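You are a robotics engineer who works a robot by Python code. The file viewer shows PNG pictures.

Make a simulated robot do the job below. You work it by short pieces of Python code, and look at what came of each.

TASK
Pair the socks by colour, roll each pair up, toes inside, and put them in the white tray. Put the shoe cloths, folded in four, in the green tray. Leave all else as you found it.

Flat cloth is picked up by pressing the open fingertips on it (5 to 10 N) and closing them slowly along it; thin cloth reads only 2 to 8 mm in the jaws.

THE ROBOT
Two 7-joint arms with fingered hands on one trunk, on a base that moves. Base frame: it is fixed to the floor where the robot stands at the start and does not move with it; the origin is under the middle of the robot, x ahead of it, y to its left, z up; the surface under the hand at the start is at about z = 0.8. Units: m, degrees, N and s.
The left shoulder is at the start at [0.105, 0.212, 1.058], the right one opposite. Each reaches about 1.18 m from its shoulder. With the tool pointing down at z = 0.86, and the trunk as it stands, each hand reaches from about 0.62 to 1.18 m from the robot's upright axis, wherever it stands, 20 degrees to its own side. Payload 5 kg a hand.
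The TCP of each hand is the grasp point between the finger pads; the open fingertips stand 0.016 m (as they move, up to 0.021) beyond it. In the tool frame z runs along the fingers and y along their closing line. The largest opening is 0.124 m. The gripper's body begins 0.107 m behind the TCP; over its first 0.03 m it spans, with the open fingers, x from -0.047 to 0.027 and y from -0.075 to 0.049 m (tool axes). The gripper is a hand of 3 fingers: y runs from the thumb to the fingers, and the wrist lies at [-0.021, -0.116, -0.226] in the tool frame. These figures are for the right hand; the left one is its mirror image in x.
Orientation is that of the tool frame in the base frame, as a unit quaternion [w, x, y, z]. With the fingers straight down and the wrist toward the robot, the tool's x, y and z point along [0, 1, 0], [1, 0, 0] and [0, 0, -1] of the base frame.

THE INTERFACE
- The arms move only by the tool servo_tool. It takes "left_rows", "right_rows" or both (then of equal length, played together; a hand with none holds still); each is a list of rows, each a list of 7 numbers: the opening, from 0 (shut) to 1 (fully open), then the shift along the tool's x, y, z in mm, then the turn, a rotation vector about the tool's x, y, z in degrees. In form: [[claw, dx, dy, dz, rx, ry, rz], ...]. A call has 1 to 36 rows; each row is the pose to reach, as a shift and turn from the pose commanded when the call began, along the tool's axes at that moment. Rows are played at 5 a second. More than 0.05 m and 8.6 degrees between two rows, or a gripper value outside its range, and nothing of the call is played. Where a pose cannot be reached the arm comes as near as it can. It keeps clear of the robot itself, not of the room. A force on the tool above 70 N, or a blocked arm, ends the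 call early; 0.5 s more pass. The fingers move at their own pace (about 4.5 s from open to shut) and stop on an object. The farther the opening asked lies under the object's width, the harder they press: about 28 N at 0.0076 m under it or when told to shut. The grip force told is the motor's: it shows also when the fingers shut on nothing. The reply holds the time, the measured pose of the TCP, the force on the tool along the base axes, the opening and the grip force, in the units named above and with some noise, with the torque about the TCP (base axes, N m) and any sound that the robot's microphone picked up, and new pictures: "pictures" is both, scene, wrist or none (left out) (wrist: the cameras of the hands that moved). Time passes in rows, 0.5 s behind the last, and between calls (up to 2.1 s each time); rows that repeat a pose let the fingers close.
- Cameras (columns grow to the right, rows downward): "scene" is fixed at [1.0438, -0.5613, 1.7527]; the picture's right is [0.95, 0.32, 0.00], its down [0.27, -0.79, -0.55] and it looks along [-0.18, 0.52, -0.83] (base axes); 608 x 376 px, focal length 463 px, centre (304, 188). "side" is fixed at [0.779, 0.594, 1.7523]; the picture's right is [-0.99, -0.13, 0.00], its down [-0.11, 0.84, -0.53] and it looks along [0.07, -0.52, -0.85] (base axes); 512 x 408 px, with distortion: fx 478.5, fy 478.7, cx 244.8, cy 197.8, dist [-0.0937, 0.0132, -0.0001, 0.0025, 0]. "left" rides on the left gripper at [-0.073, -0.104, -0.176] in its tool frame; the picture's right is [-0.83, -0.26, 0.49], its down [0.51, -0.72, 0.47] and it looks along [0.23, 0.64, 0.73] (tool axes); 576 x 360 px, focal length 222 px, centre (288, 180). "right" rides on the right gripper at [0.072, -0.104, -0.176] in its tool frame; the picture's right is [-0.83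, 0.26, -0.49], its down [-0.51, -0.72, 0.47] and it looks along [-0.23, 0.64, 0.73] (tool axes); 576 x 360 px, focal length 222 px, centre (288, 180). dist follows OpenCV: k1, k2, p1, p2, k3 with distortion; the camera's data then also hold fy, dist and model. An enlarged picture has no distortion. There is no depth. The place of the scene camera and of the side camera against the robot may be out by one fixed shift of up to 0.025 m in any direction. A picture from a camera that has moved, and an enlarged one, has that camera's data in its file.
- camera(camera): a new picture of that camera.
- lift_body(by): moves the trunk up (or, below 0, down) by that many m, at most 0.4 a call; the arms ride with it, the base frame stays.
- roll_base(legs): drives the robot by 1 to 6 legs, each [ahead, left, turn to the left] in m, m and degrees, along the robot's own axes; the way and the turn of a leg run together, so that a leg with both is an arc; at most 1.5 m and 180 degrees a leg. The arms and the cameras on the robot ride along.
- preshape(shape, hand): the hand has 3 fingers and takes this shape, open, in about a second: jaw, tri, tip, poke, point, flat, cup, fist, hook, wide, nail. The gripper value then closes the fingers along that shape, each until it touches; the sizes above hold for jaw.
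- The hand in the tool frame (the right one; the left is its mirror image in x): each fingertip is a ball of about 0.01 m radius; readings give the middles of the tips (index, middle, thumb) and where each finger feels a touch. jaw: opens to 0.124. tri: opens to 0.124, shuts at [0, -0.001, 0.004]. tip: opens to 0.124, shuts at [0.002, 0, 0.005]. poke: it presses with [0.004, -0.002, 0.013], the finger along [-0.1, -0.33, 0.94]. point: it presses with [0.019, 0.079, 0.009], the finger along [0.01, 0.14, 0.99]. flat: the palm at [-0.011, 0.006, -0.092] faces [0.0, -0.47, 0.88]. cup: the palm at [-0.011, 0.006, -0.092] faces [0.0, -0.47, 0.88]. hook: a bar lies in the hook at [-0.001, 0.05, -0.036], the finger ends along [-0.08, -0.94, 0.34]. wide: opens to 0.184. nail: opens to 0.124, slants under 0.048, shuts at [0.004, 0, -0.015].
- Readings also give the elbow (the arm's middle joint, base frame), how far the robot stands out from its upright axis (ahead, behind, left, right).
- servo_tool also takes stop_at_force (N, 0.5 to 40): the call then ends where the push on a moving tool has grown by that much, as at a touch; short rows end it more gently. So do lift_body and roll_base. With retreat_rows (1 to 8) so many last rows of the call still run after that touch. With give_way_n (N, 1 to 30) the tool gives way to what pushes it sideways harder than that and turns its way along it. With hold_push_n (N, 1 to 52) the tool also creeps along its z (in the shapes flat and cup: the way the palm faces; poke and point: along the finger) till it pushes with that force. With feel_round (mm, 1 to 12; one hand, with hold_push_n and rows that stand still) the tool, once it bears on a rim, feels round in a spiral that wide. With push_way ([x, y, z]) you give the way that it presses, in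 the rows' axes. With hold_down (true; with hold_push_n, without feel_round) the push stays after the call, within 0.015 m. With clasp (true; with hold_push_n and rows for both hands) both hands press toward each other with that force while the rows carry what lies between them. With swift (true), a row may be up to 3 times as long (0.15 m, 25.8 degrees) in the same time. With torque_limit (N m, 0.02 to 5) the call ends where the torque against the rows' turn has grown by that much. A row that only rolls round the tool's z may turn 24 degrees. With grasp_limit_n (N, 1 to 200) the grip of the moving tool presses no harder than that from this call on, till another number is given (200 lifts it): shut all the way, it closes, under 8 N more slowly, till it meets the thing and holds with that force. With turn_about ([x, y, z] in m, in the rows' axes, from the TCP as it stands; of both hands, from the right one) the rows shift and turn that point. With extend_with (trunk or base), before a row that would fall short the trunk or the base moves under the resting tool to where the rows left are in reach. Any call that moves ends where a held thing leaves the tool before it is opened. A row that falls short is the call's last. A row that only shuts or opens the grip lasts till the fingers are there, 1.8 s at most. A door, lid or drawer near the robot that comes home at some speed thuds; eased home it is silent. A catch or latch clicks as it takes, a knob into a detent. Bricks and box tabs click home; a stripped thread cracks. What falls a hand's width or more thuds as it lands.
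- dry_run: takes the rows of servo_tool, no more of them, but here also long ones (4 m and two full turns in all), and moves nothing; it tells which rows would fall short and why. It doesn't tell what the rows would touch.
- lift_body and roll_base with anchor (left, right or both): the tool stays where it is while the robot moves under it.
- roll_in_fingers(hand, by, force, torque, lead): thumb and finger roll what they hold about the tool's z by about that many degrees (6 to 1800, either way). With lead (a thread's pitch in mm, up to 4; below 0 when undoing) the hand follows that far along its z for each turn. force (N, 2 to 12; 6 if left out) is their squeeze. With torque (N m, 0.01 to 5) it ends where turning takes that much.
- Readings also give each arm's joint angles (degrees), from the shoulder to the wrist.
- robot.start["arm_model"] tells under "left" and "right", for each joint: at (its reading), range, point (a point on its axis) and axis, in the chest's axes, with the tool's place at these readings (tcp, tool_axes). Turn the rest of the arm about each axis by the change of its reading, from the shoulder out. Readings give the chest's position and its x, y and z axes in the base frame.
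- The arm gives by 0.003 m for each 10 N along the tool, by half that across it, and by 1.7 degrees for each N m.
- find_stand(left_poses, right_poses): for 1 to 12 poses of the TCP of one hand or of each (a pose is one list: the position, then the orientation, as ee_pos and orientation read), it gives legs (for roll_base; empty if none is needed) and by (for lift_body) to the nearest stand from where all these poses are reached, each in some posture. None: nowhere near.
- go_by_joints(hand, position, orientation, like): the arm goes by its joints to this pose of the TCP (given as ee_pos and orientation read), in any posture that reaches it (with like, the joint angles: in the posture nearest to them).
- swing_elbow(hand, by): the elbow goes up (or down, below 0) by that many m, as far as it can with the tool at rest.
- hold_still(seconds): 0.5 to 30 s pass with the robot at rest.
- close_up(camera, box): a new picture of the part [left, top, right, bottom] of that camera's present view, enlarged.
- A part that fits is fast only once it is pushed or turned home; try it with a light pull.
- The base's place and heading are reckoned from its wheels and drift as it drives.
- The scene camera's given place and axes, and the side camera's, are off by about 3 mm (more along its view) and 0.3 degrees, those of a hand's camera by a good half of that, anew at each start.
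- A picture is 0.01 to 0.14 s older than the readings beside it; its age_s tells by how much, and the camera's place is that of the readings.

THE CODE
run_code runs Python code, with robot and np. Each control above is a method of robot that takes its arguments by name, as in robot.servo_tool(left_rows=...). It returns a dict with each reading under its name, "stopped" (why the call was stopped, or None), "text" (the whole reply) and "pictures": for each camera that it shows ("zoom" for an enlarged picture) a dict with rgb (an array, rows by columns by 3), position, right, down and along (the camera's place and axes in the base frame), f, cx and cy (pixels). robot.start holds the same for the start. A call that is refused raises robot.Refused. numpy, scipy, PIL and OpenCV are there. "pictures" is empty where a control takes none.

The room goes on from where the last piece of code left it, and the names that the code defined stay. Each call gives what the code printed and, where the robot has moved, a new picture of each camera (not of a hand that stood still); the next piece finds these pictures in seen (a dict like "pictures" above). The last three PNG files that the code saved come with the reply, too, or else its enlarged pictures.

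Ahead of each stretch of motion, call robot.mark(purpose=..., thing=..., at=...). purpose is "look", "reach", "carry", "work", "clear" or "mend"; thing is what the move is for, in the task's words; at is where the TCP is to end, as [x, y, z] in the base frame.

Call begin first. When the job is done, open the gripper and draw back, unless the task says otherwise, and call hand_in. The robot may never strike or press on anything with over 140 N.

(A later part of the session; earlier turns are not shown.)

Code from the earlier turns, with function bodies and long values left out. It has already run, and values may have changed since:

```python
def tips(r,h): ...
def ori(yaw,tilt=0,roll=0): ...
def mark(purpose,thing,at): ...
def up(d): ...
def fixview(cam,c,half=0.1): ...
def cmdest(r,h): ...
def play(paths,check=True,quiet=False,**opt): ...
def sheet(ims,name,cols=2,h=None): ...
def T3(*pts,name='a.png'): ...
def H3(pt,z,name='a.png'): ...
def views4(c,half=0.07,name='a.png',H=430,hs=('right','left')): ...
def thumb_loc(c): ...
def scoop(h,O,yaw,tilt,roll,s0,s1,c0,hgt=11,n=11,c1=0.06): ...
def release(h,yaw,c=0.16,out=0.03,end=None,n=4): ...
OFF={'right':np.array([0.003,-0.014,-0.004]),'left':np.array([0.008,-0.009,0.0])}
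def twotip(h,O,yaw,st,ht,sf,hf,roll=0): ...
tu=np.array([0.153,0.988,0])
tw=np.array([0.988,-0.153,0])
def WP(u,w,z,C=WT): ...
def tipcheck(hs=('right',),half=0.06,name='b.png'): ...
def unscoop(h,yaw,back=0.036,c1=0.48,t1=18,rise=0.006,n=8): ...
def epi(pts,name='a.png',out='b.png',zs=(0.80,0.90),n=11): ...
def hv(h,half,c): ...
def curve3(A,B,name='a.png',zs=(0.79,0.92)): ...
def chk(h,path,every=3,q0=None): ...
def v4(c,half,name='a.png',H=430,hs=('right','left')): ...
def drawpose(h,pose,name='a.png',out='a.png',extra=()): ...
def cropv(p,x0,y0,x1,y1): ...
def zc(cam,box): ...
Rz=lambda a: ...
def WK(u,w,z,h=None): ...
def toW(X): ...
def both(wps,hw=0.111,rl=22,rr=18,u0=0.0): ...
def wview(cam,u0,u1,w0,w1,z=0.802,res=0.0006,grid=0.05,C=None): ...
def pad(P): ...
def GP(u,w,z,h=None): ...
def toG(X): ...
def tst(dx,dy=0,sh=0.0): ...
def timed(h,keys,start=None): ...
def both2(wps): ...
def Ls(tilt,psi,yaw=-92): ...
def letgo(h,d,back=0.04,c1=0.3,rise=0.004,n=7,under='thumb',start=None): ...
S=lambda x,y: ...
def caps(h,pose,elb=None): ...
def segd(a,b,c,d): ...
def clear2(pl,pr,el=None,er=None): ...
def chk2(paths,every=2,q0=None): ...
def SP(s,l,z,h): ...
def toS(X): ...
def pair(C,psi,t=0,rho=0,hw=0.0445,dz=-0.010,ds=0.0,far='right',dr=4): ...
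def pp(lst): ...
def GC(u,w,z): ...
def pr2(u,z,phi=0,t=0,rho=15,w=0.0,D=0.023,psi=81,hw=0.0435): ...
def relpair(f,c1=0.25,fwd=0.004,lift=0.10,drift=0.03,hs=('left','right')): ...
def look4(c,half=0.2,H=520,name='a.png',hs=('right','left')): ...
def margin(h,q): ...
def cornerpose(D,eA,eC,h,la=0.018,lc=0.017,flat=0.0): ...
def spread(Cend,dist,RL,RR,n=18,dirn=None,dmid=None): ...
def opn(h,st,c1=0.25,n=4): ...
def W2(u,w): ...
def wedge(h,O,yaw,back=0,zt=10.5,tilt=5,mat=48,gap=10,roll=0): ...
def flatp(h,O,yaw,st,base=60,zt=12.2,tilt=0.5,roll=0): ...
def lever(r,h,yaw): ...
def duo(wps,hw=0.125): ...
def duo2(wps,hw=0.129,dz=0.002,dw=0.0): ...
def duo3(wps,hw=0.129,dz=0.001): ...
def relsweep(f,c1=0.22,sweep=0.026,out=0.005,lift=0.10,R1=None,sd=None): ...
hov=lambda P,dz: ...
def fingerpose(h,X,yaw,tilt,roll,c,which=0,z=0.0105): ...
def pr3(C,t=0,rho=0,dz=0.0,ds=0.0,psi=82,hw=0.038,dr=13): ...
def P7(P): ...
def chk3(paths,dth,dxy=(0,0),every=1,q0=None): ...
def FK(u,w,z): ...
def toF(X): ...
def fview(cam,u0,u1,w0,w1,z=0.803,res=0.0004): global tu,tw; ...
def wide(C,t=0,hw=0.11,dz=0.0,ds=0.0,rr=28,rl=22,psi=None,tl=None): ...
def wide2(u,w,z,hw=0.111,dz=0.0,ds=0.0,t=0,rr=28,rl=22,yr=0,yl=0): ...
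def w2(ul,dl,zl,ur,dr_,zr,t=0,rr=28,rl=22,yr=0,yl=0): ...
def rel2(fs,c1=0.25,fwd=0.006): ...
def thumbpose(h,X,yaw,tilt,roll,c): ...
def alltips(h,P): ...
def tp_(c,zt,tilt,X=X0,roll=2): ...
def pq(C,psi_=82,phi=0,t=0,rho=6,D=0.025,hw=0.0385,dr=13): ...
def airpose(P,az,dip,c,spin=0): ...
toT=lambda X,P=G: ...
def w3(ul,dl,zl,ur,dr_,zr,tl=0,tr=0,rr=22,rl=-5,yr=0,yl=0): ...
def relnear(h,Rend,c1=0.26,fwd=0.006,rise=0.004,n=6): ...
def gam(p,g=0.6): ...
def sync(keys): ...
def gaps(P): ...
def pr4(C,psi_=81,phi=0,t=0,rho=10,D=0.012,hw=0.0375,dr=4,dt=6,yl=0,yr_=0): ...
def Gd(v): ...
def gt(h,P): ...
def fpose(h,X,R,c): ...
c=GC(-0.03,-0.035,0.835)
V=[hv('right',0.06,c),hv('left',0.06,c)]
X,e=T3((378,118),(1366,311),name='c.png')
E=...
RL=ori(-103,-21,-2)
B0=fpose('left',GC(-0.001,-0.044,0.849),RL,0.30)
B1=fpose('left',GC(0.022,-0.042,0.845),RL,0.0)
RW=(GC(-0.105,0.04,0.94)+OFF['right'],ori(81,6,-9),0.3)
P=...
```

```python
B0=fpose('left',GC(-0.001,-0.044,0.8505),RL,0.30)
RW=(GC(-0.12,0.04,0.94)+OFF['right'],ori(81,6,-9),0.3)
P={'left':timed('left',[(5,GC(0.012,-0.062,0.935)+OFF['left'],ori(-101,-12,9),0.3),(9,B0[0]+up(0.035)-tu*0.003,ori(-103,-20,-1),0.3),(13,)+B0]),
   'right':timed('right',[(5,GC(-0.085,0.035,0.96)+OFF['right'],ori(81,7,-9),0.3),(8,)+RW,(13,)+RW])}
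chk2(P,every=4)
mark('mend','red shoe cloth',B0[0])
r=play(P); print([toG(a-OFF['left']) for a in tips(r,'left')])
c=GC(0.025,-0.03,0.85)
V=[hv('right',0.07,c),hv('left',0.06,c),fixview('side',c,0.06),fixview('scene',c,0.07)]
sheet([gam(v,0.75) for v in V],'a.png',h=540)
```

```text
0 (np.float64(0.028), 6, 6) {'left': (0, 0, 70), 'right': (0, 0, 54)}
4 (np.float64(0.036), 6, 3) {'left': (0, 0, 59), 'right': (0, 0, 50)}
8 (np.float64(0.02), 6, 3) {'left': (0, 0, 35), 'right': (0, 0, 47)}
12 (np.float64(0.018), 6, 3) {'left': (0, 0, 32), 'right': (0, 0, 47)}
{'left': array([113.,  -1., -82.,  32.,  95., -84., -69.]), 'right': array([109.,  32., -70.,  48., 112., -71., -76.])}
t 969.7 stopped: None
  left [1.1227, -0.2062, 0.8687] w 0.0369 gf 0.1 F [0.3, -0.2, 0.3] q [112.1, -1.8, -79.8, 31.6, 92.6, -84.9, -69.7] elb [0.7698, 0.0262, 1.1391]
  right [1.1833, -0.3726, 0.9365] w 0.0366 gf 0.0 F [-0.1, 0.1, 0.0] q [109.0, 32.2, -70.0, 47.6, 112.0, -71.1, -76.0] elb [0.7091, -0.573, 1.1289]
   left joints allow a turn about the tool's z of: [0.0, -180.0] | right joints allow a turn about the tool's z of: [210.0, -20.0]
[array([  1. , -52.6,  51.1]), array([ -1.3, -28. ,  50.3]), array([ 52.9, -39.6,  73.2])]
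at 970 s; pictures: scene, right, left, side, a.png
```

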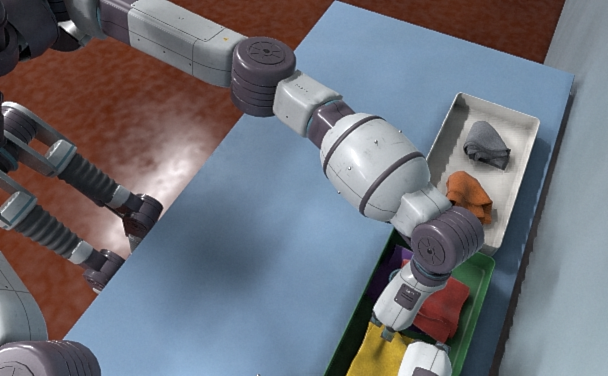

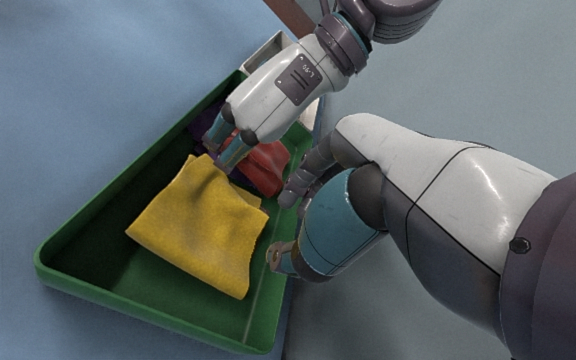

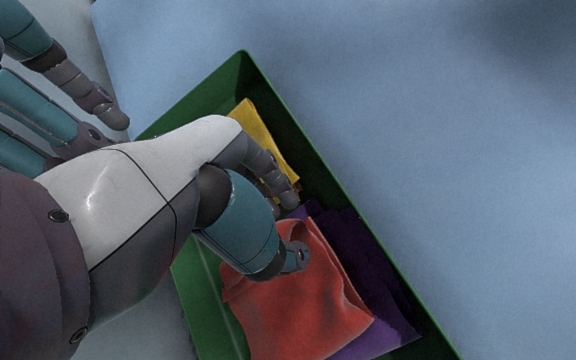

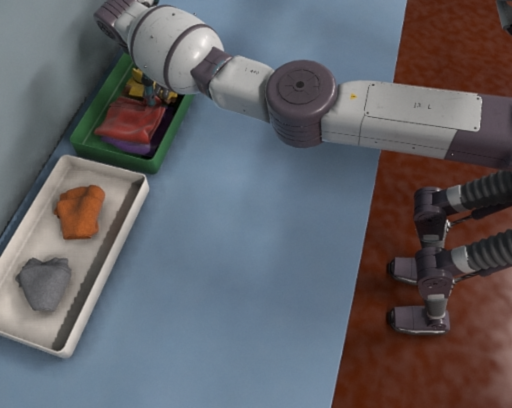

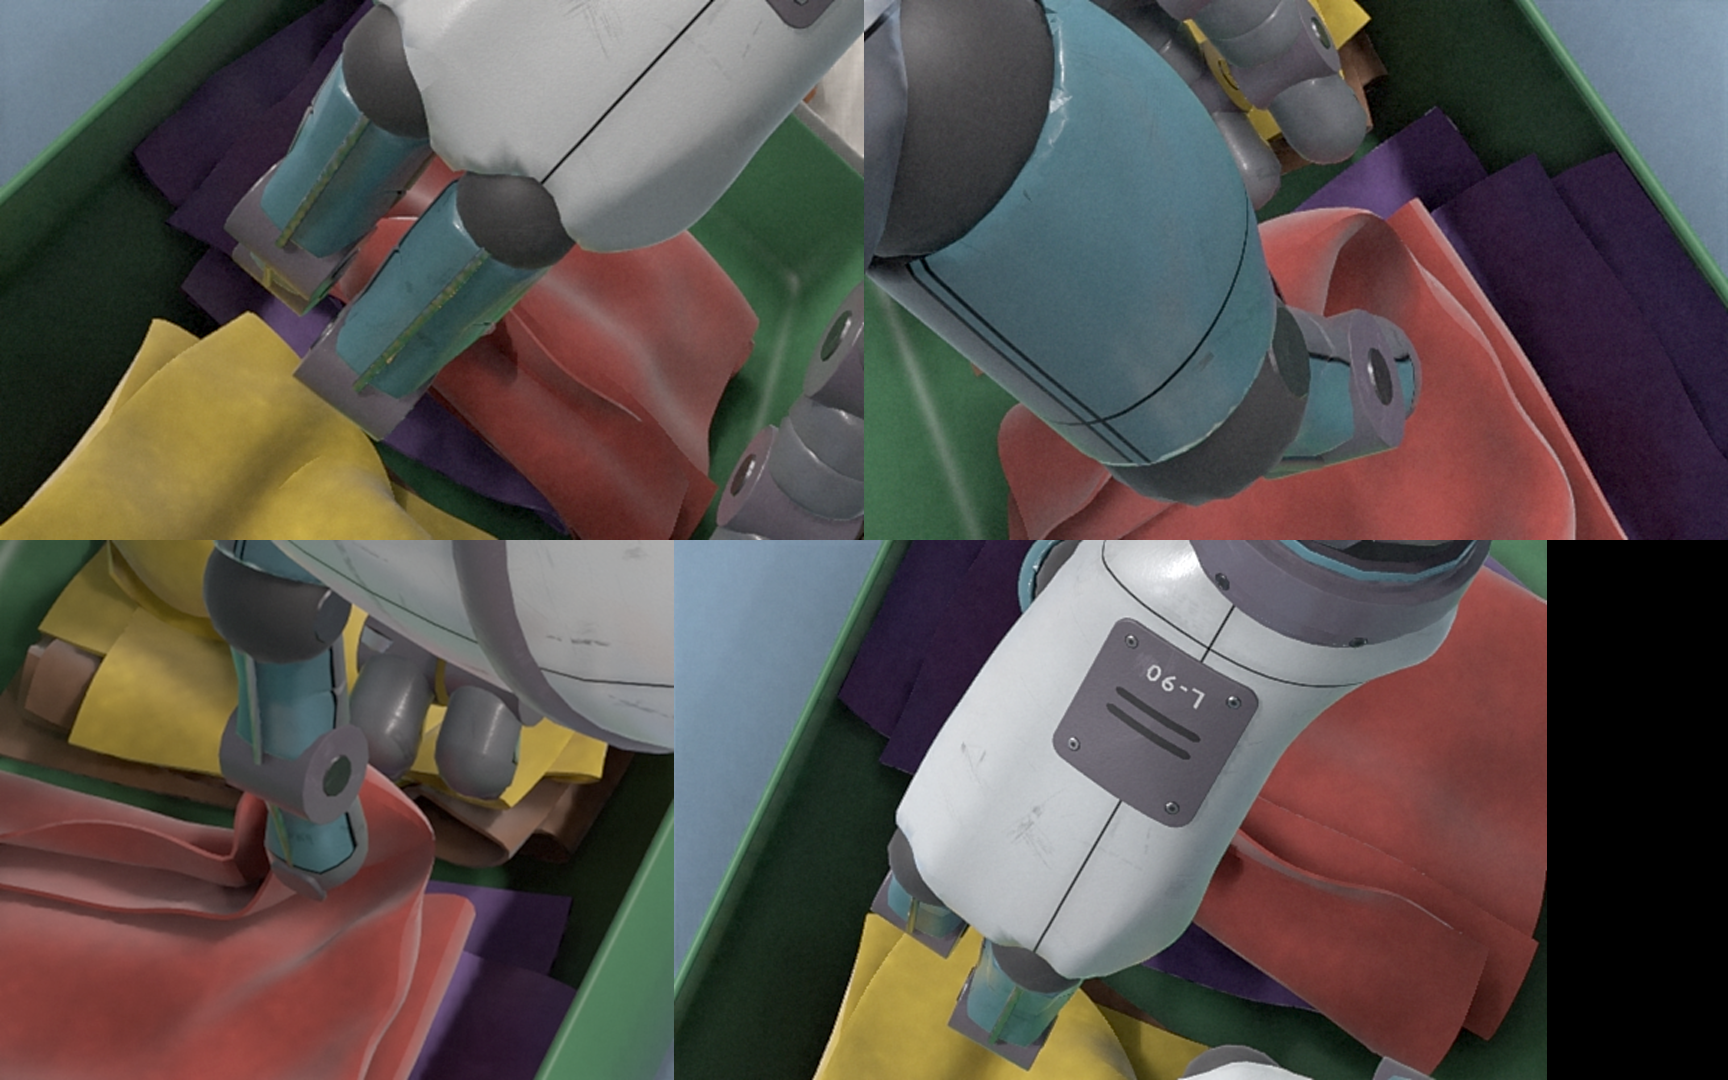

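```python
rows=[]; n=8
for k in np.arange(1,n+1)/n:
    X=GC(-0.001+0.023*k,-0.044+0.005*min(1,2*k),0.8505-0.0075*min(1,2*k))
    rows.append(fpose('left',X,ori(-103,-21-3*k,-2+2*k),float(0.3*(1-k))))
rows+=[rows[-1]]*2
print([gt('left',p) for p in rows[1:8:2]]); chk2({'left':rows},every=5)
mark('mend','red shoe cloth',rows[-1][0])
r=play({'left':rows}); print([toG(a-OFF['left']) for a in tips(r,'left')],r['left_fingertips'])
c=GC(0.03,-0.03,0.85)
V=[hv('right',0.06,c),hv('left',0.05,c),fixview('side',c,0.05),fixview('scene',GC(0.04,0.02,0.84),0.07)]
sheet([gam(v,0.75) for v in V],'a.png',h=540)
```

```text
[[[5.0, -50.0, 47.0], [4.0, -26.0, 46.0], [50.0, -38.0, 66.0]], [[11.0, -47.0, 43.0], [9.0, -23.0, 43.0], [47.0, -36.0, 59.0]], [[17.0, -47.0, 43.0], [15.0, -23.0, 43.0], [44.0, -37.0, 56.0]], [[23.0, -47.0, 43.0], [21.0, -23.0, 43.0], [41.0, -38.0, 52.0]]]
0 (np.float64(0.019), 6, 3) {'left': (0, 0, 31), 'right': (0, 0, 47)}
5 (np.float64(0.022), 6, 3) {'left': (0, 0, 32), 'right': (0, 0, 47)}
9 (np.float64(0.024), 6, 3) {'left': (0, 0, 33), 'right': (0, 0, 47)}
{'left': array([112.,  -1., -82.,  34.,  90., -83., -69.]), 'right': array([109.,  32., -70.,  48., 112., -71., -76.])}
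t 972.2 stopped: None
  left [1.1262, -0.202, 0.8549] w 0.0 gf 28.1 F [0.4, -0.5, 0.2] q [112.0, -1.3, -83.5, 33.5, 92.1, -82.4, -68.9] elb [0.7701, 0.0298, 1.1368]
   left_mean force: [0.16, -0.52, 0.33] | right_mean force: [0.1, 0.04, -0.21] | left joints allow a turn about the tool's z of: [10.0, -180.0]
[array([ 27.9, -47.2,  45.5]), array([ 28.4, -22.4,  45.4]), array([ 44.3, -38.2,  53.7])] [[-0.0083, 0.0046, 0.005], [0.0164, 0.0025, 0.006], [-0.0005, -0.0143, 0.0044]]
at 972 s; pictures: scene, left, side, a.png
```

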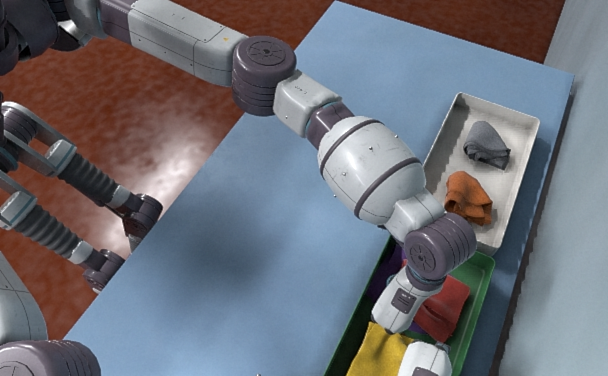

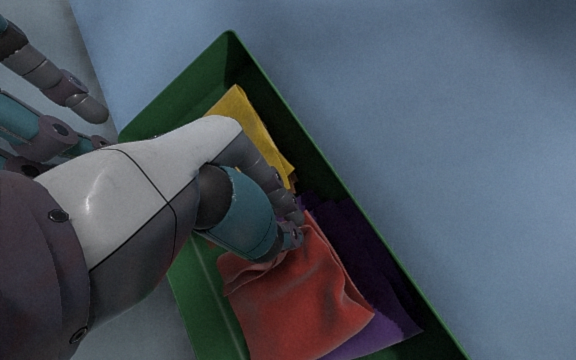

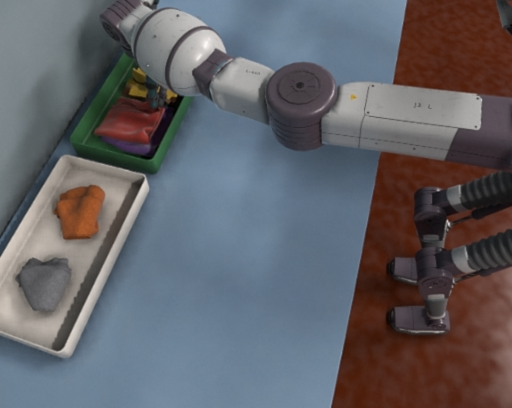

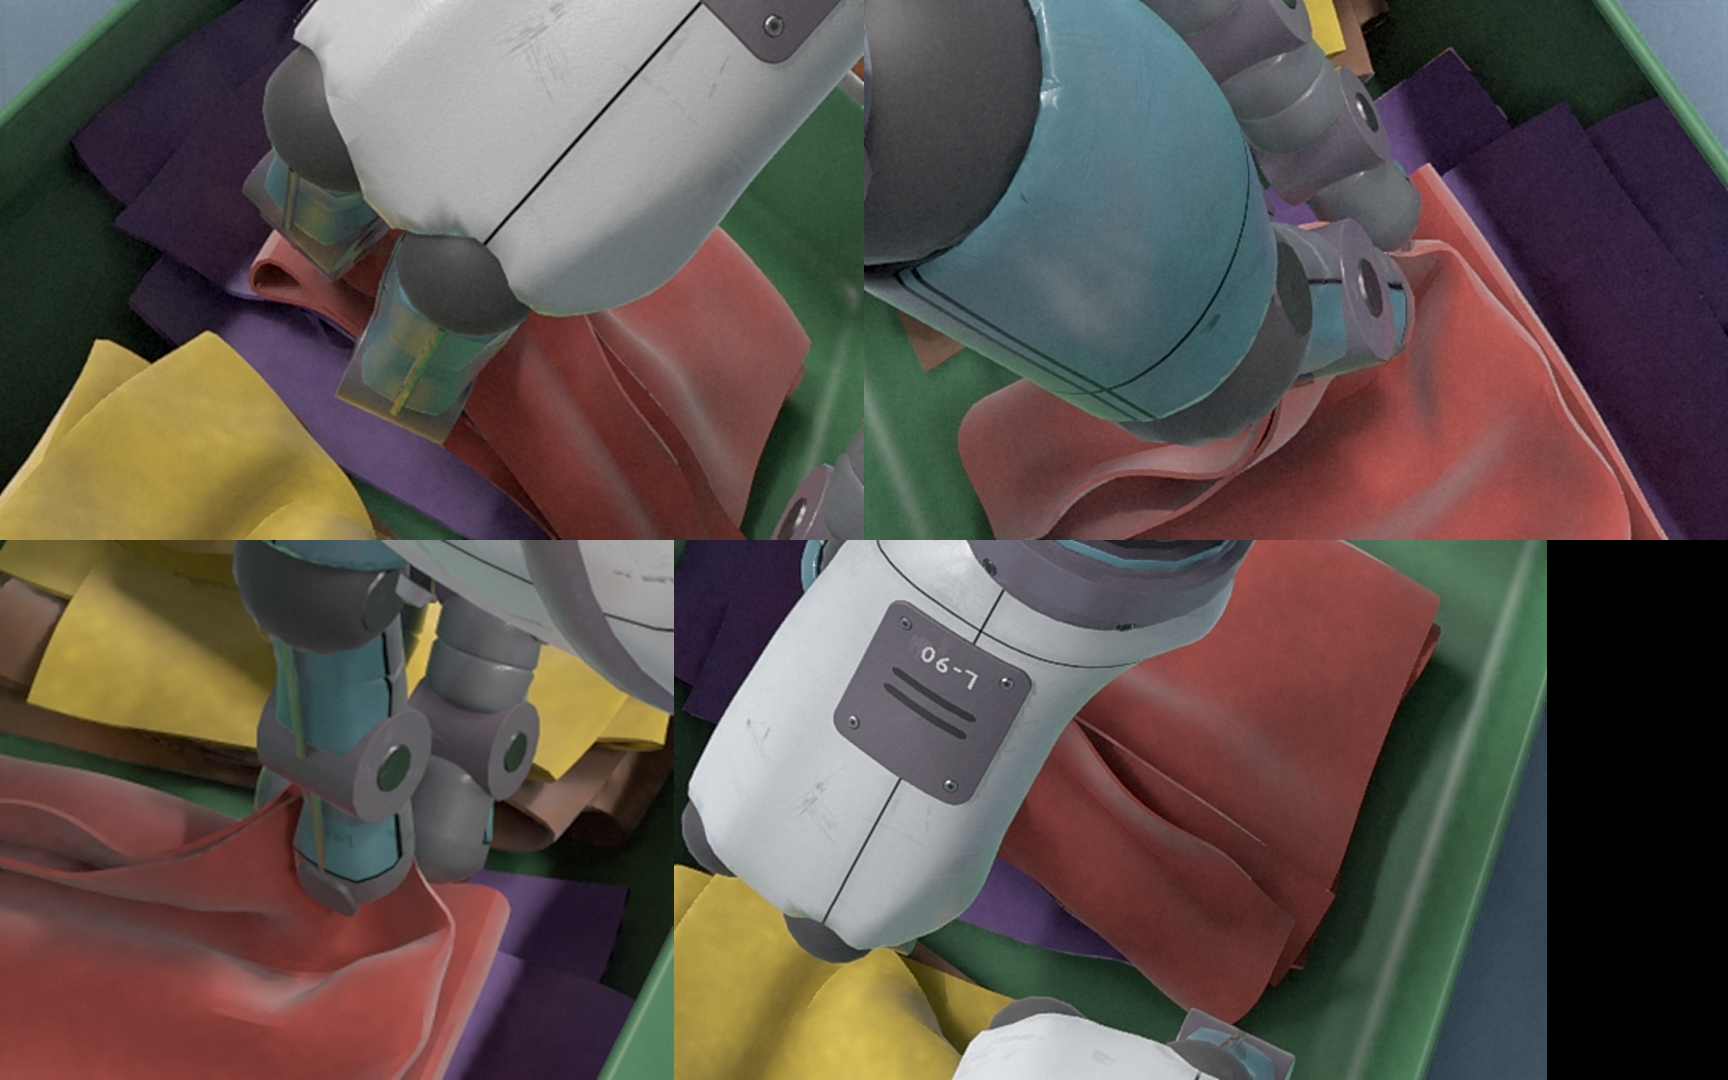

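```python
P={'left':timed('left',[(3,GC(0.034,-0.042,0.868)+OFF['left'],ori(-102,-24,11),0),(8,GC(0.050,-0.047,0.912)+OFF['left'],ori(-99,-20,38),0)])}
chk2(P,every=3)
mark('mend','red shoe cloth',GC(0.05,-0.047,0.912))
r=play(P); print([toG(a-OFF['left']) for a in tips(r,'left')],r['left_fingertips'])
c=GC(0.05,0.01,0.865)
V=[hv('right',0.09,c),hv('left',0.10,c),fixview('side',c,0.08),fixview('scene',c,0.085)]
sheet([gam(v,0.75) for v in V],'a.png',h=540)
```

```text
0 (np.float64(0.029), 6, 3) {'left': (0, 0, 41), 'right': (0, 0, 47)}
3 (np.float64(0.054), 6, 3) {'left': (0, 0, 61), 'right': (0, 0, 47)}
6 (np.float64(0.082), 5, 3) {'left': (0, 0, 78), 'right': (0, 0, 47)}
7 (np.float64(0.085), 5, 3) {'left': (0, 0, 82), 'right': (0, 0, 47)}
{'left': array([111.,  24., -85.,  82.,  72., -55., -56.]), 'right': array([109.,  32., -70.,  48., 112., -71., -76.])}
t 974.6 stopped: None
  left [1.1207, -0.1801, 0.9151] w 0.0 gf 27.8 F [0.3, -0.6, -0.8] q [111.3, 24.0, -84.4, 82.2, 71.9, -55.0, -56.6] elb [0.7449, 0.2379, 1.132]
   left joints allow a turn about the tool's z of: [150.0, -240.0]
[array([ 48.8, -49.8, 100.3]), array([ 46.5, -31.3, 118.9]), array([ 61.4, -44.2, 113.4])] [[-0.0083, 0.0054, 0.007], [0.0175, 0.0011, 0.0039], [0.001, -0.011, 0.0041]]
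at 975 s; pictures: scene, left, side, a.png
```

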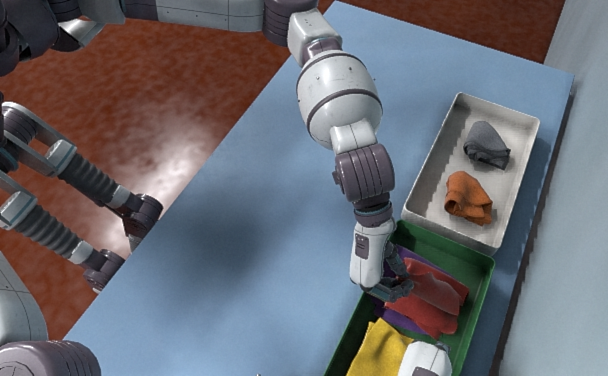

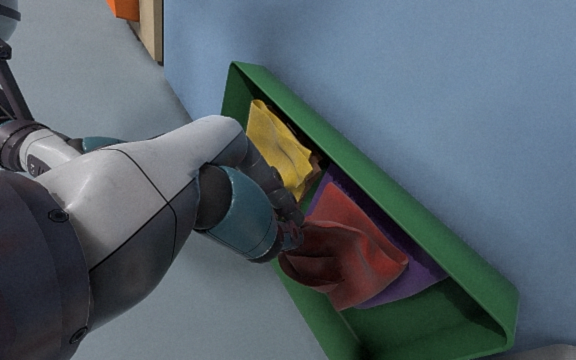

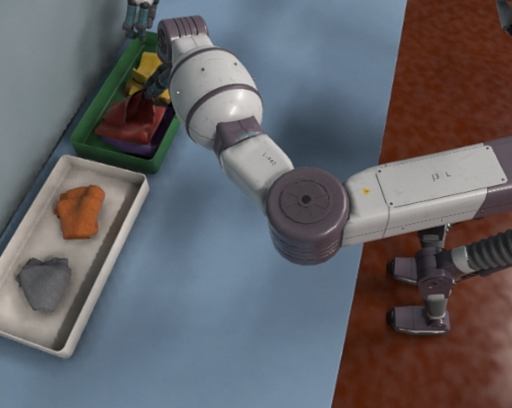

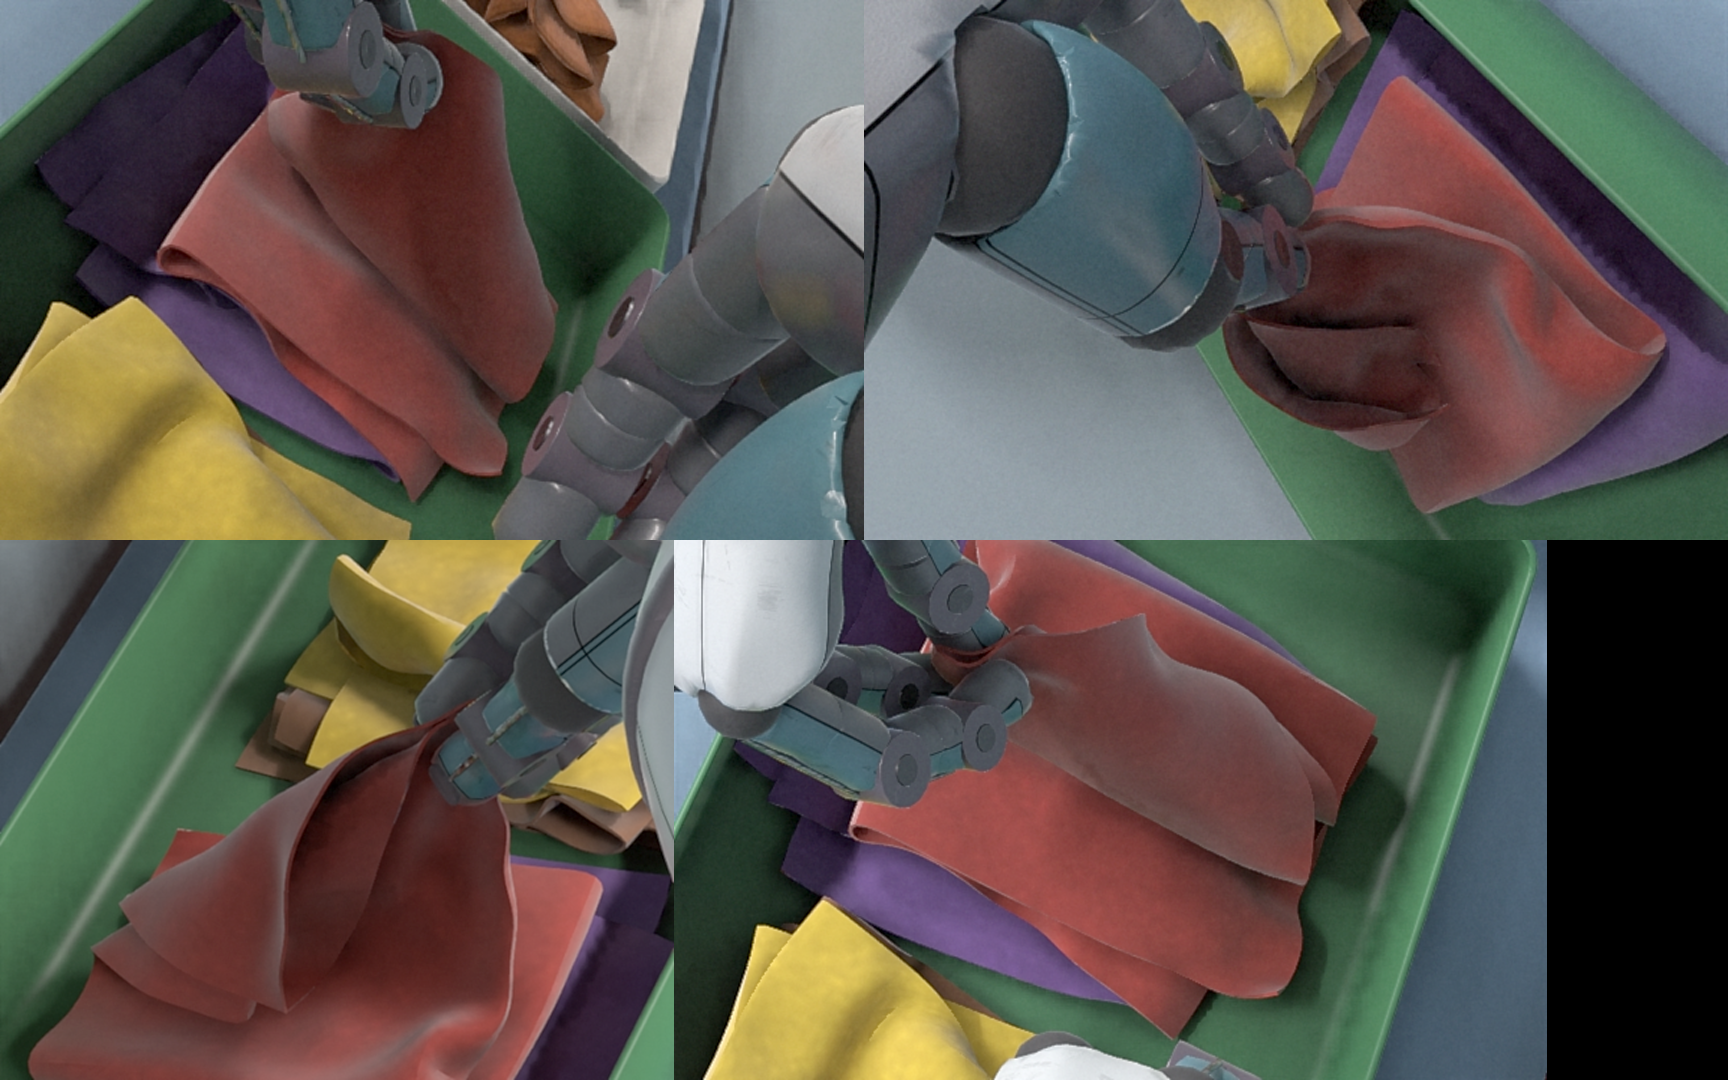

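```python
c=GC(0.075,0.02,0.875)
V=[hv('left',0.07,c),fixview('side',c,0.06),fixview('scene',c,0.07),hv('right',0.075,c)]
sheet([gam(v,0.7) for v in V],'b.png',h=600)
```

```text
at 975 s; pictures: b.png
```

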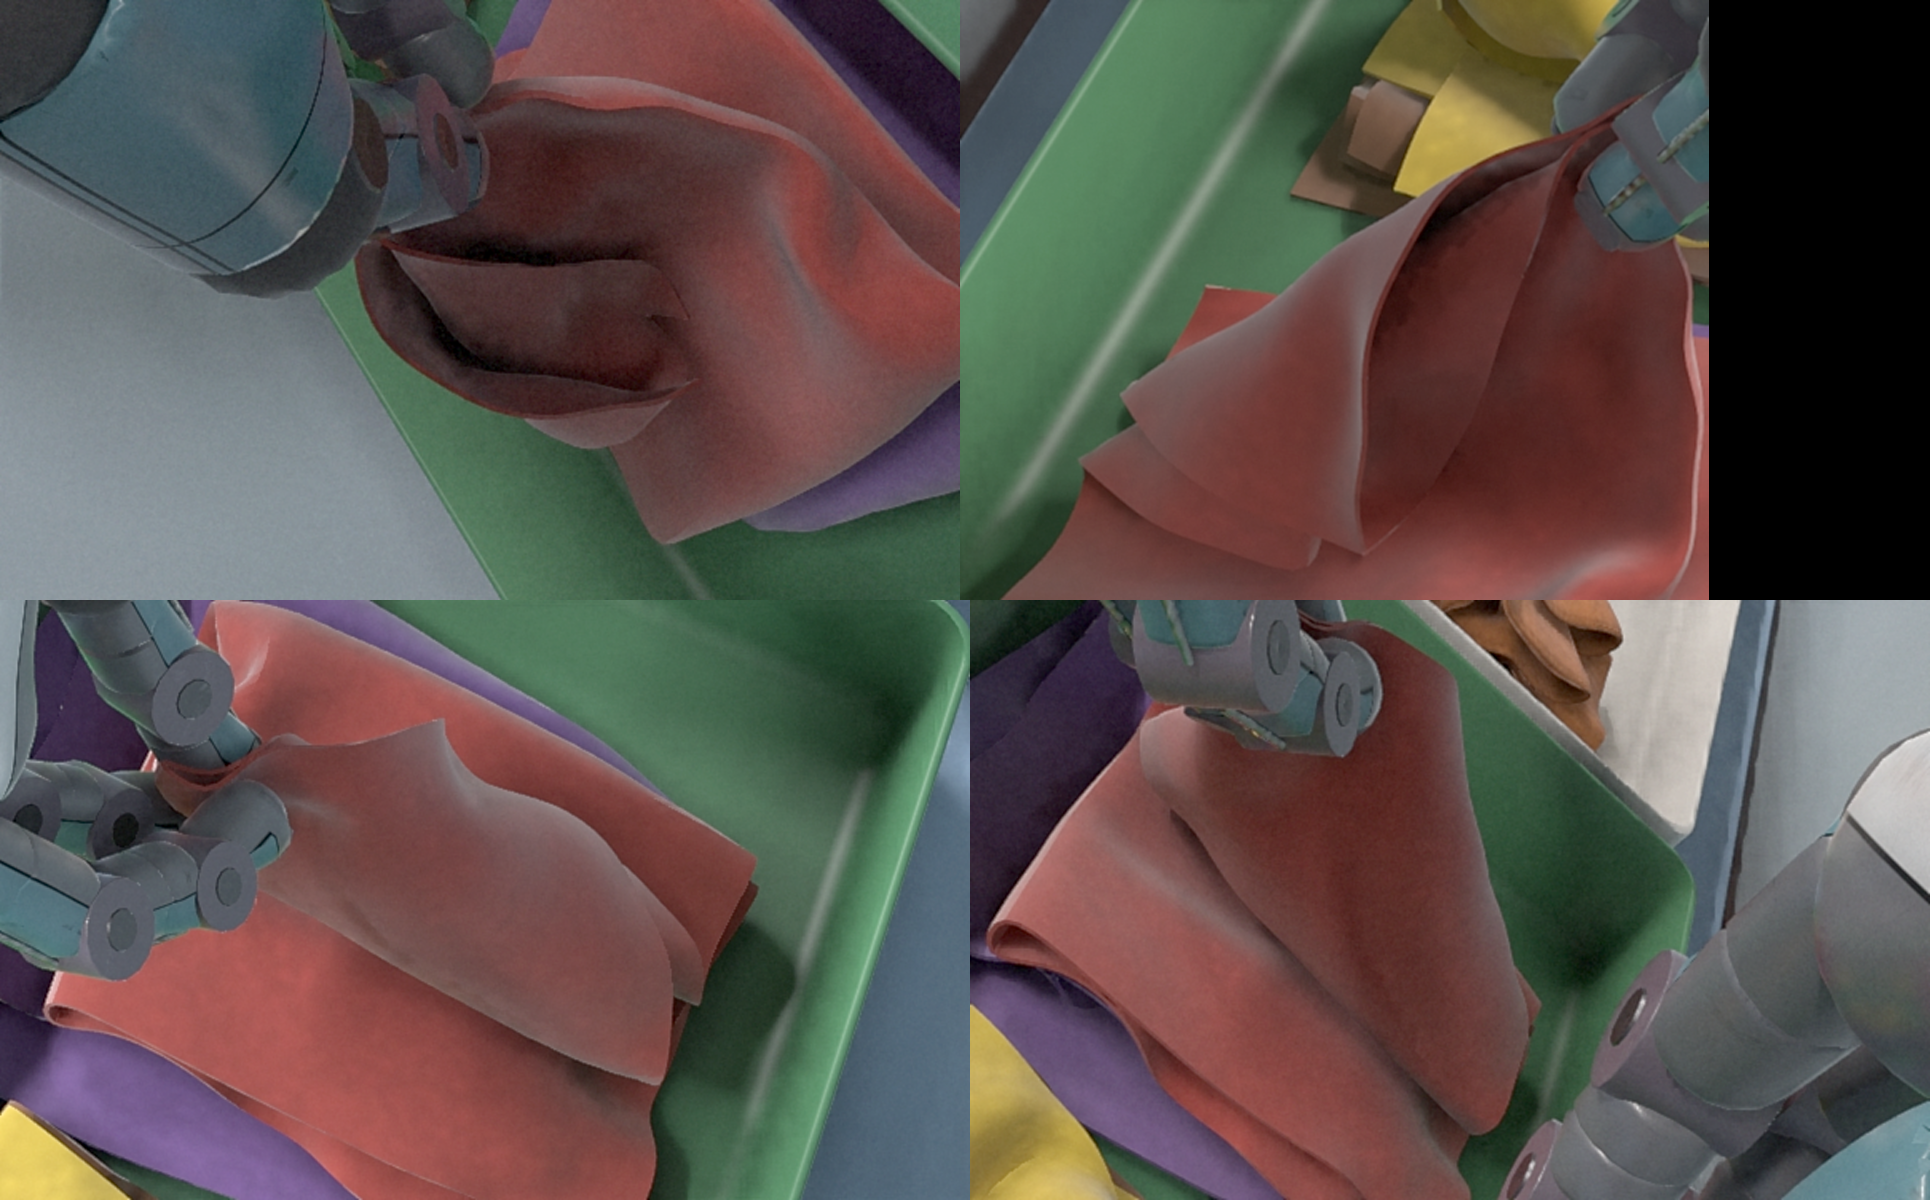

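```python
n='b.png'
for nm,pts in [('outer corner',((1366,553),(698,381))),('outer corner S',((1366,553),(443,718))),('inner corner',((1314,568),(688,318))),('inner corner2',((1320,540),(688,318))),('outer bend',((1122,398),(660,1084))),('inner bend',((1080,460),(700,1003)))]:
    X,e=T3(*pts,name=n); print(nm,toG(X),np.round(e[0],4))
E=curve3([(1560,140),(1490,165),(1440,200),(1400,265),(1372,330),(1365,420),(1362,500)],[(385,235),(358,255),(362,300),(390,350),(440,385),(520,416),(600,412),(660,400),(698,381)],name=n,zs=(0.82,0.96)); print('outer edge',[toG(x).round().tolist() for x in E])
E=curve3([(1570,155),(1535,245),(1505,325),(1480,400),(1445,475),(1410,515)],[(370,238),(400,250),(450,260),(540,266),(600,260),(645,260),(668,280),(688,318)],name=n,zs=(0.82,0.96)); print('inner edge',[toG(x).round().tolist() for x in E])
E=curve3([(1140,430),(1190,470),(1260,505),(1320,530)],[(443,718),(455,755),(490,785),(560,805),(620,865),(655,930),(672,990),(668,1060)],name=n,zs=(0.81,0.92)); print('outer side edge',[toG(x).round().tolist() for x in E])
E=curve3([(1688,270),(1688,350),(1700,410),(1695,520),(1675,585)],[(490,90),(560,78),(650,82),(740,112),(810,150),(850,215),(900,255),(955,285)],name=n,zs=(0.81,0.95)); print('tube',[toG(x).round().tolist() for x in E])
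```

```text
outer corner [116.8   1.9  50.9] 0.0014
outer corner S [123.   -2.7  57.3] 0.0003
inner corner [103.6  26.1  21.3] 0.0002
inner corner2 [102.8  22.4  27.5] 0.0021
outer bend [74.6 79.6 25.9] 0.0033
inner bend [96.2 80.2 29.3] 0.0017
(1560, 140) [([1.138, -0.177, 0.932], 4.0)]
(1490, 165) [([1.158, -0.187, 0.912], 0.7), ([1.151, -0.172, 0.928], 0.2)]
(1440, 200) [([1.161, -0.167, 0.922], 1.2)]
(1400, 265) [([1.169, -0.158, 0.912], 1.6)]
(1372, 330) [([1.175, -0.15, 0.901], 1.3)]
(1365, 420) [([1.178, -0.142, 0.883], 0.5)]
(1362, 500) [([1.182, -0.136, 0.864], 0.8)]
outer edge [[68.0, -37.0, 132.0], [62.0, -15.0, 112.0], [82.0, -16.0, 122.0], [92.0, -9.0, 112.0], [101.0, -4.0, 101.0], [109.0, -2.0, 83.0], [115.0, -0.0, 64.0]]
(1570, 155) [([1.136, -0.177, 0.928], 0.7)]
(1535, 245) [([1.145, -0.169, 0.909], 1.6)]
(1505, 325) [([1.154, -0.165, 0.89], 0.9)]
(1480, 400) [([1.162, -0.162, 0.869], 0.6)]
(1445, 475) [([1.173, -0.157, 0.849], 0.6)]
(1410, 515) [([1.179, -0.149, 0.845], 0.4)]
inner edge [[68.0, -38.0, 128.0], [77.0, -31.0, 110.0], [83.0, -23.0, 90.0], [87.0, -15.0, 69.0], [93.0, -6.0, 50.0], [102.0, -1.0, 45.0]]
(1140, 430) [([1.252, -0.181, 0.824], 0.4), ([1.241, -0.163, 0.846], 0.2)]
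(1190, 470) [([1.224, -0.148, 0.854], 0.7)]
(1260, 505) [([1.206, -0.14, 0.854], 1.1)]
(1320, 530) [([1.194, -0.138, 0.851], 0.7)]
outer side edge [[81.0, 76.0, 24.0], [110.0, 43.0, 54.0], [115.0, 25.0, 54.0], [115.0, 12.0, 51.0]]
(1688, 270) [([1.12, -0.184, 0.89], 1.2)]
(1688, 350) [([1.122, -0.179, 0.872], 0.6)]
(1700, 410) [([1.118, -0.169, 0.865], 1.6)]
(1695, 520) [([1.116, -0.149, 0.853], 1.2)]
(1675, 585) [([1.114, -0.126, 0.86], 0.8)]
tube [[58.0, -53.0, 90.0], [64.0, -52.0, 72.0], [73.0, -58.0, 65.0], [92.0, -62.0, 54.0], [114.0, -68.0, 60.0]]
at 975 s; pictures: none, as the robot has not moved
```

```python
P={'left':timed('left',[(3,GC(0.036,-0.047,0.895)+OFF['left'],ori(-101,-24,38),0),(6,GC(0.022,-0.046,0.876)+OFF['left'],ori(-103,-28,36),0)])}
chk2(P,every=3); print(gt('left',P['left'][-1]))
mark('mend','red shoe cloth',GC(0.022,-0.046,0.876))
r=play(P); print([toG(a-OFF['left']) for a in tips(r,'left')],r['left_fingertips'])
c=GC(0.05,0.02,0.85)
V=[hv('left',0.08,c),fixview('side',c,0.06),fixview('scene',c,0.07),hv('right',0.075,c)]
sheet([gam(v,0.7) for v in V],'b.png',h=580)
```

```text
0 (np.float64(0.086), 5, 3) {'left': (0, 0, 82), 'right': (0, 0, 47)}
3 (np.float64(0.088), 5, 2) {'left': (0, 0, 80), 'right': (0, 0, 47)}
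5 (np.float64(0.088), 5, 2) {'left': (0, 0, 78), 'right': (0, 0, 47)}
{'left': array([112.,  18., -88.,  78.,  69., -58., -59.]), 'right': array([109.,  32., -70.,  48., 112., -71., -76.])}
[[17.0, -50.0, 63.0], [9.0, -31.0, 76.0], [33.0, -43.0, 78.0]]
t 976.7 stopped: None
  left [1.1189, -0.2085, 0.8792] w 0.0 gf 28.1 F [0.2, -0.9, -0.7] q [112.1, 18.2, -88.9, 77.9, 69.8, -58.1, -58.5] elb [0.7593, 0.1919, 1.1331]
   left joints allow a turn about the tool's z of: [140.0, -250.0]
[array([ 22.2, -47.5,  64.4]), array([ 16.4, -28.9,  82. ]), array([ 32.4, -41.7,  79.8])] [[-0.0083, 0.0054, 0.007], [0.0175, 0.0011, 0.0039], [0.001, -0.0112, 0.003]]
at 977 s; pictures: scene, left, side, b.png
```

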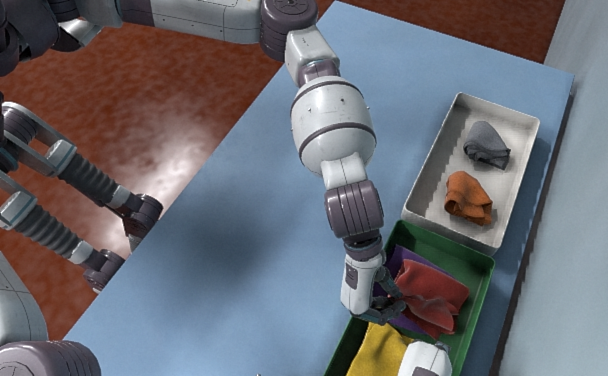

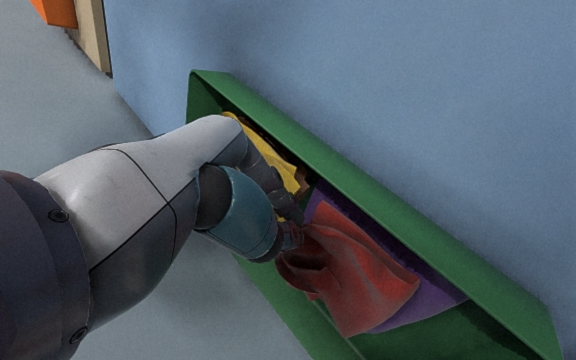

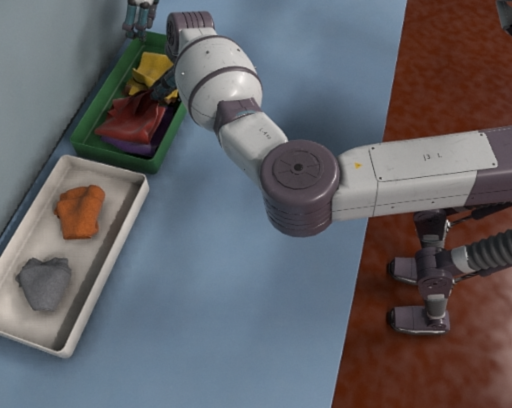

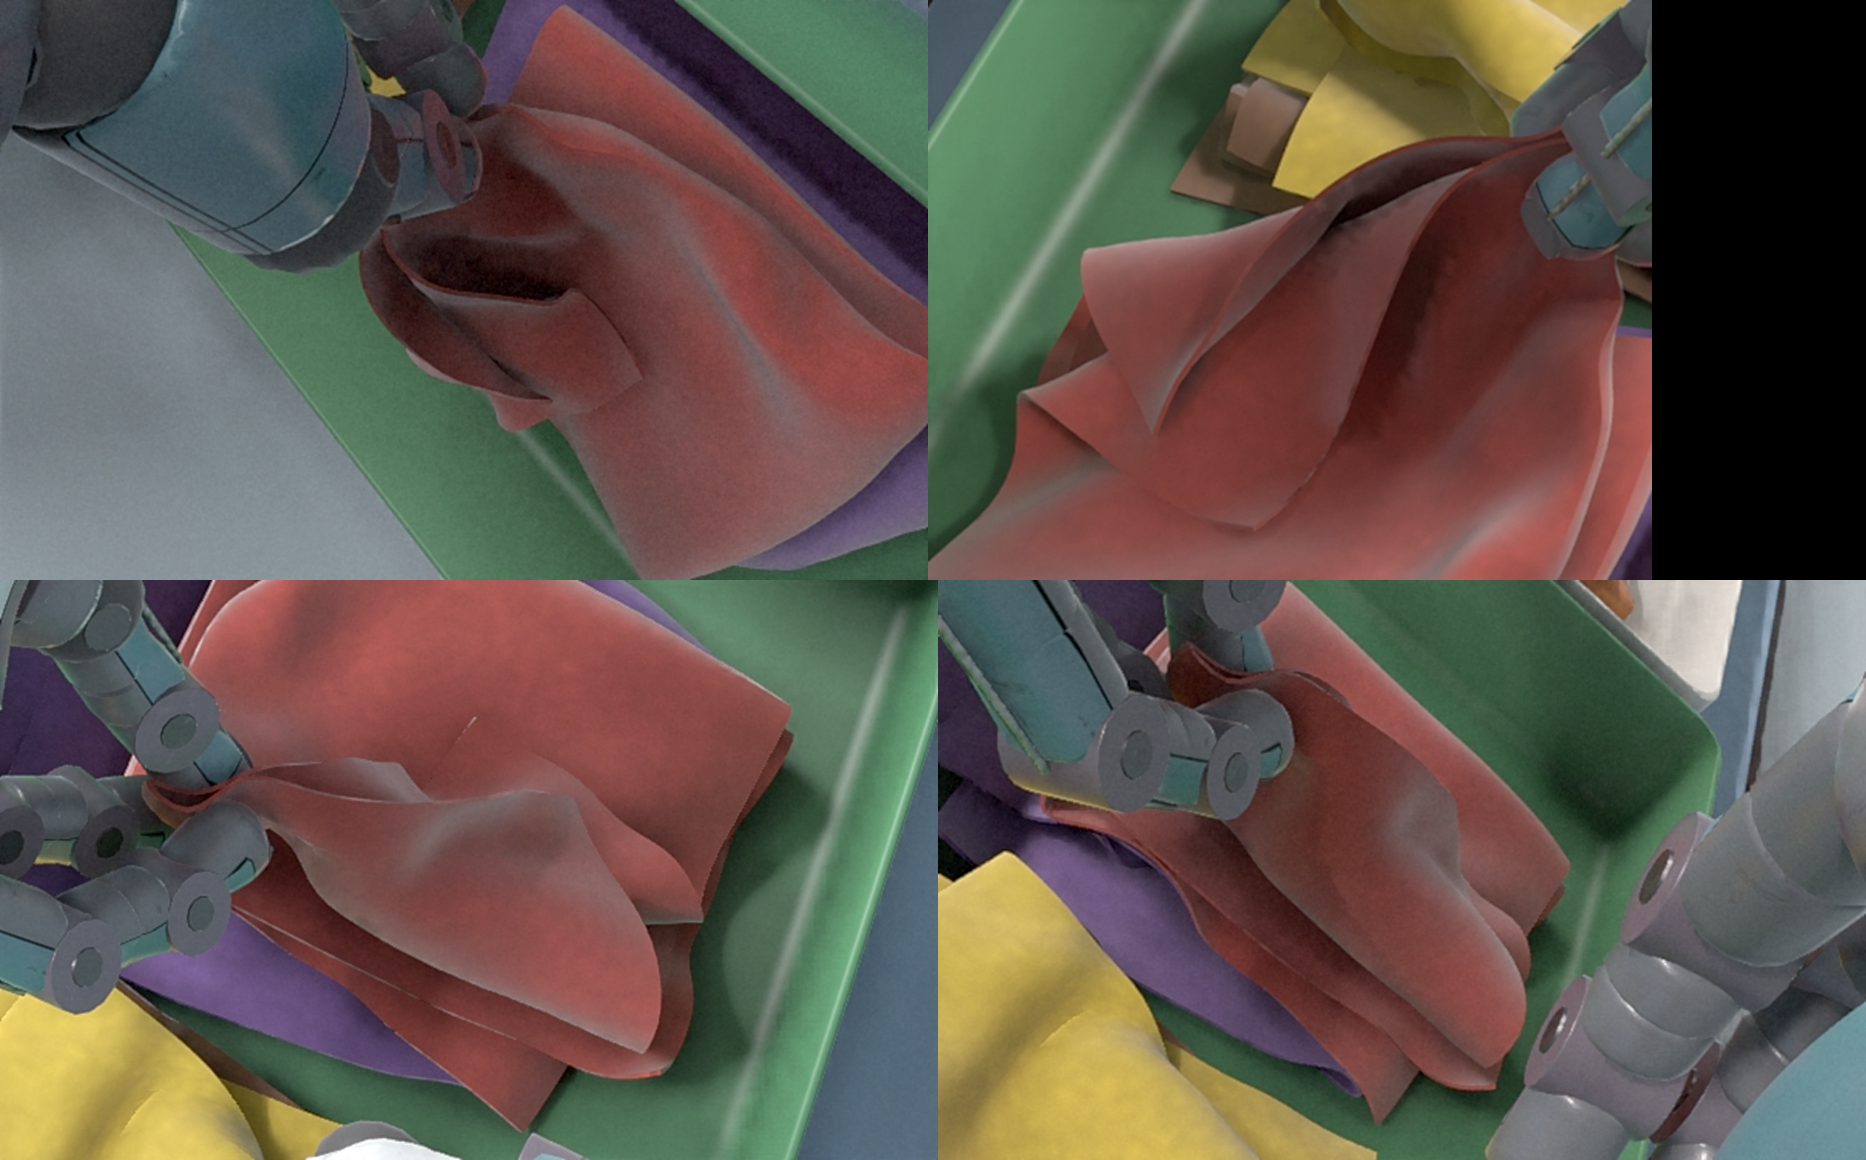

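```python
n='b.png'
for nm,pts in [('outer corner',((1155,432),(551,399))),('outer corner S',((1155,432),(572,796))),('inner corner',((1256,529),(641,378))),('inner corner S',((1256,529),(545,757))),('inner kink',((1325,455),(580,290))),('inner kink S',((1300,490),(474,718))),('outer bend',((1085,255),(645,1050))),('inner bend',((1020,396),(703,920)))]:
    X,e=T3(*pts,name=n); print(nm,toG(X),np.round(e[0],4))
E=curve3([(1480,138),(1400,148),(1340,200),(1280,245),(1220,325),(1180,385)],[(385,228),(360,255),(365,295),(400,345),(450,380),(500,394),(551,399)],name=n,zs=(0.82,0.93)); print('outer edge',[toG(x).round().tolist() for x in E])
E=curve3([(1490,160),(1440,200),(1405,265),(1375,340),(1345,415),(1300,490)],[(385,228),(395,255),(425,283),(480,297),(540,298),(580,290),(610,325),(641,378)],name=n,zs=(0.81,0.93)); print('inner edge',[toG(x).round().tolist() for x in E])
for z in (0.825,0.835): print(z,'inner side edge',[toG(H3(p,z,name=n)).round().tolist() for p in [(1200,515),(1140,485),(1080,440)]])
```

```text
outer corner [85.1 39.6 37.8] 0.0003
outer corner S [85.7 38.2 38.4] 0.0008
inner corner [97.7 12.5 30.5] 0.0013
inner corner S [95.4 22.7 23.9] 0.0075
inner kink [72.   8.3 28.2] 0.0015
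inner kink S [92.2  6.2 37.9] 0.0034
outer bend [37.1 76.5 31.6] 0.0031
inner bend [75.7 78.  26.4] 0.0008
(1480, 138) [([1.143, -0.21, 0.897], 0.6), ([1.14, -0.204, 0.904], 1.0), ([1.14, -0.203, 0.905], 0.5)]
(1400, 148) [([1.166, -0.22, 0.882], 0.3), ([1.163, -0.215, 0.887], 1.2), ([1.162, -0.213, 0.889], 0.3)]
(1340, 200) [([1.172, -0.197, 0.888], 0.9)]
(1280, 245) [([1.185, -0.192, 0.878], 0.5)]
(1220, 325) [([1.199, -0.183, 0.862], 0.6)]
(1180, 385) [([1.209, -0.176, 0.848], 1.1)]
outer edge [[36.0, -27.0, 98.0], [30.0, -3.0, 82.0], [53.0, -1.0, 88.0], [60.0, 12.0, 78.0], [72.0, 24.0, 62.0], [80.0, 34.0, 48.0]]
(1490, 160) [([1.143, -0.212, 0.889], 1.7)]
(1440, 200) [([1.152, -0.202, 0.886], 0.2)]
(1405, 265) [([1.159, -0.194, 0.874], 0.8)]
(1375, 340) [([1.167, -0.186, 0.858], 0.4)]
(1345, 415) [([1.176, -0.181, 0.839], 0.5)]
(1300, 490) [([1.179, -0.157, 0.841], 0.3)]
inner edge [[34.0, -27.0, 90.0], [45.0, -19.0, 86.0], [55.0, -13.0, 74.0], [64.0, -7.0, 58.0], [70.0, 1.0, 39.0], [94.0, 1.0, 41.0]]
0.825 inner side edge [[95.0, 28.0, 25.0], [91.0, 44.0, 25.0], [83.0, 62.0, 25.0]]
0.835 inner side edge [[102.0, 22.0, 35.0], [98.0, 38.0, 35.0], [90.0, 56.0, 35.0]]
at 977 s; pictures: none, as the robot has not moved
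```

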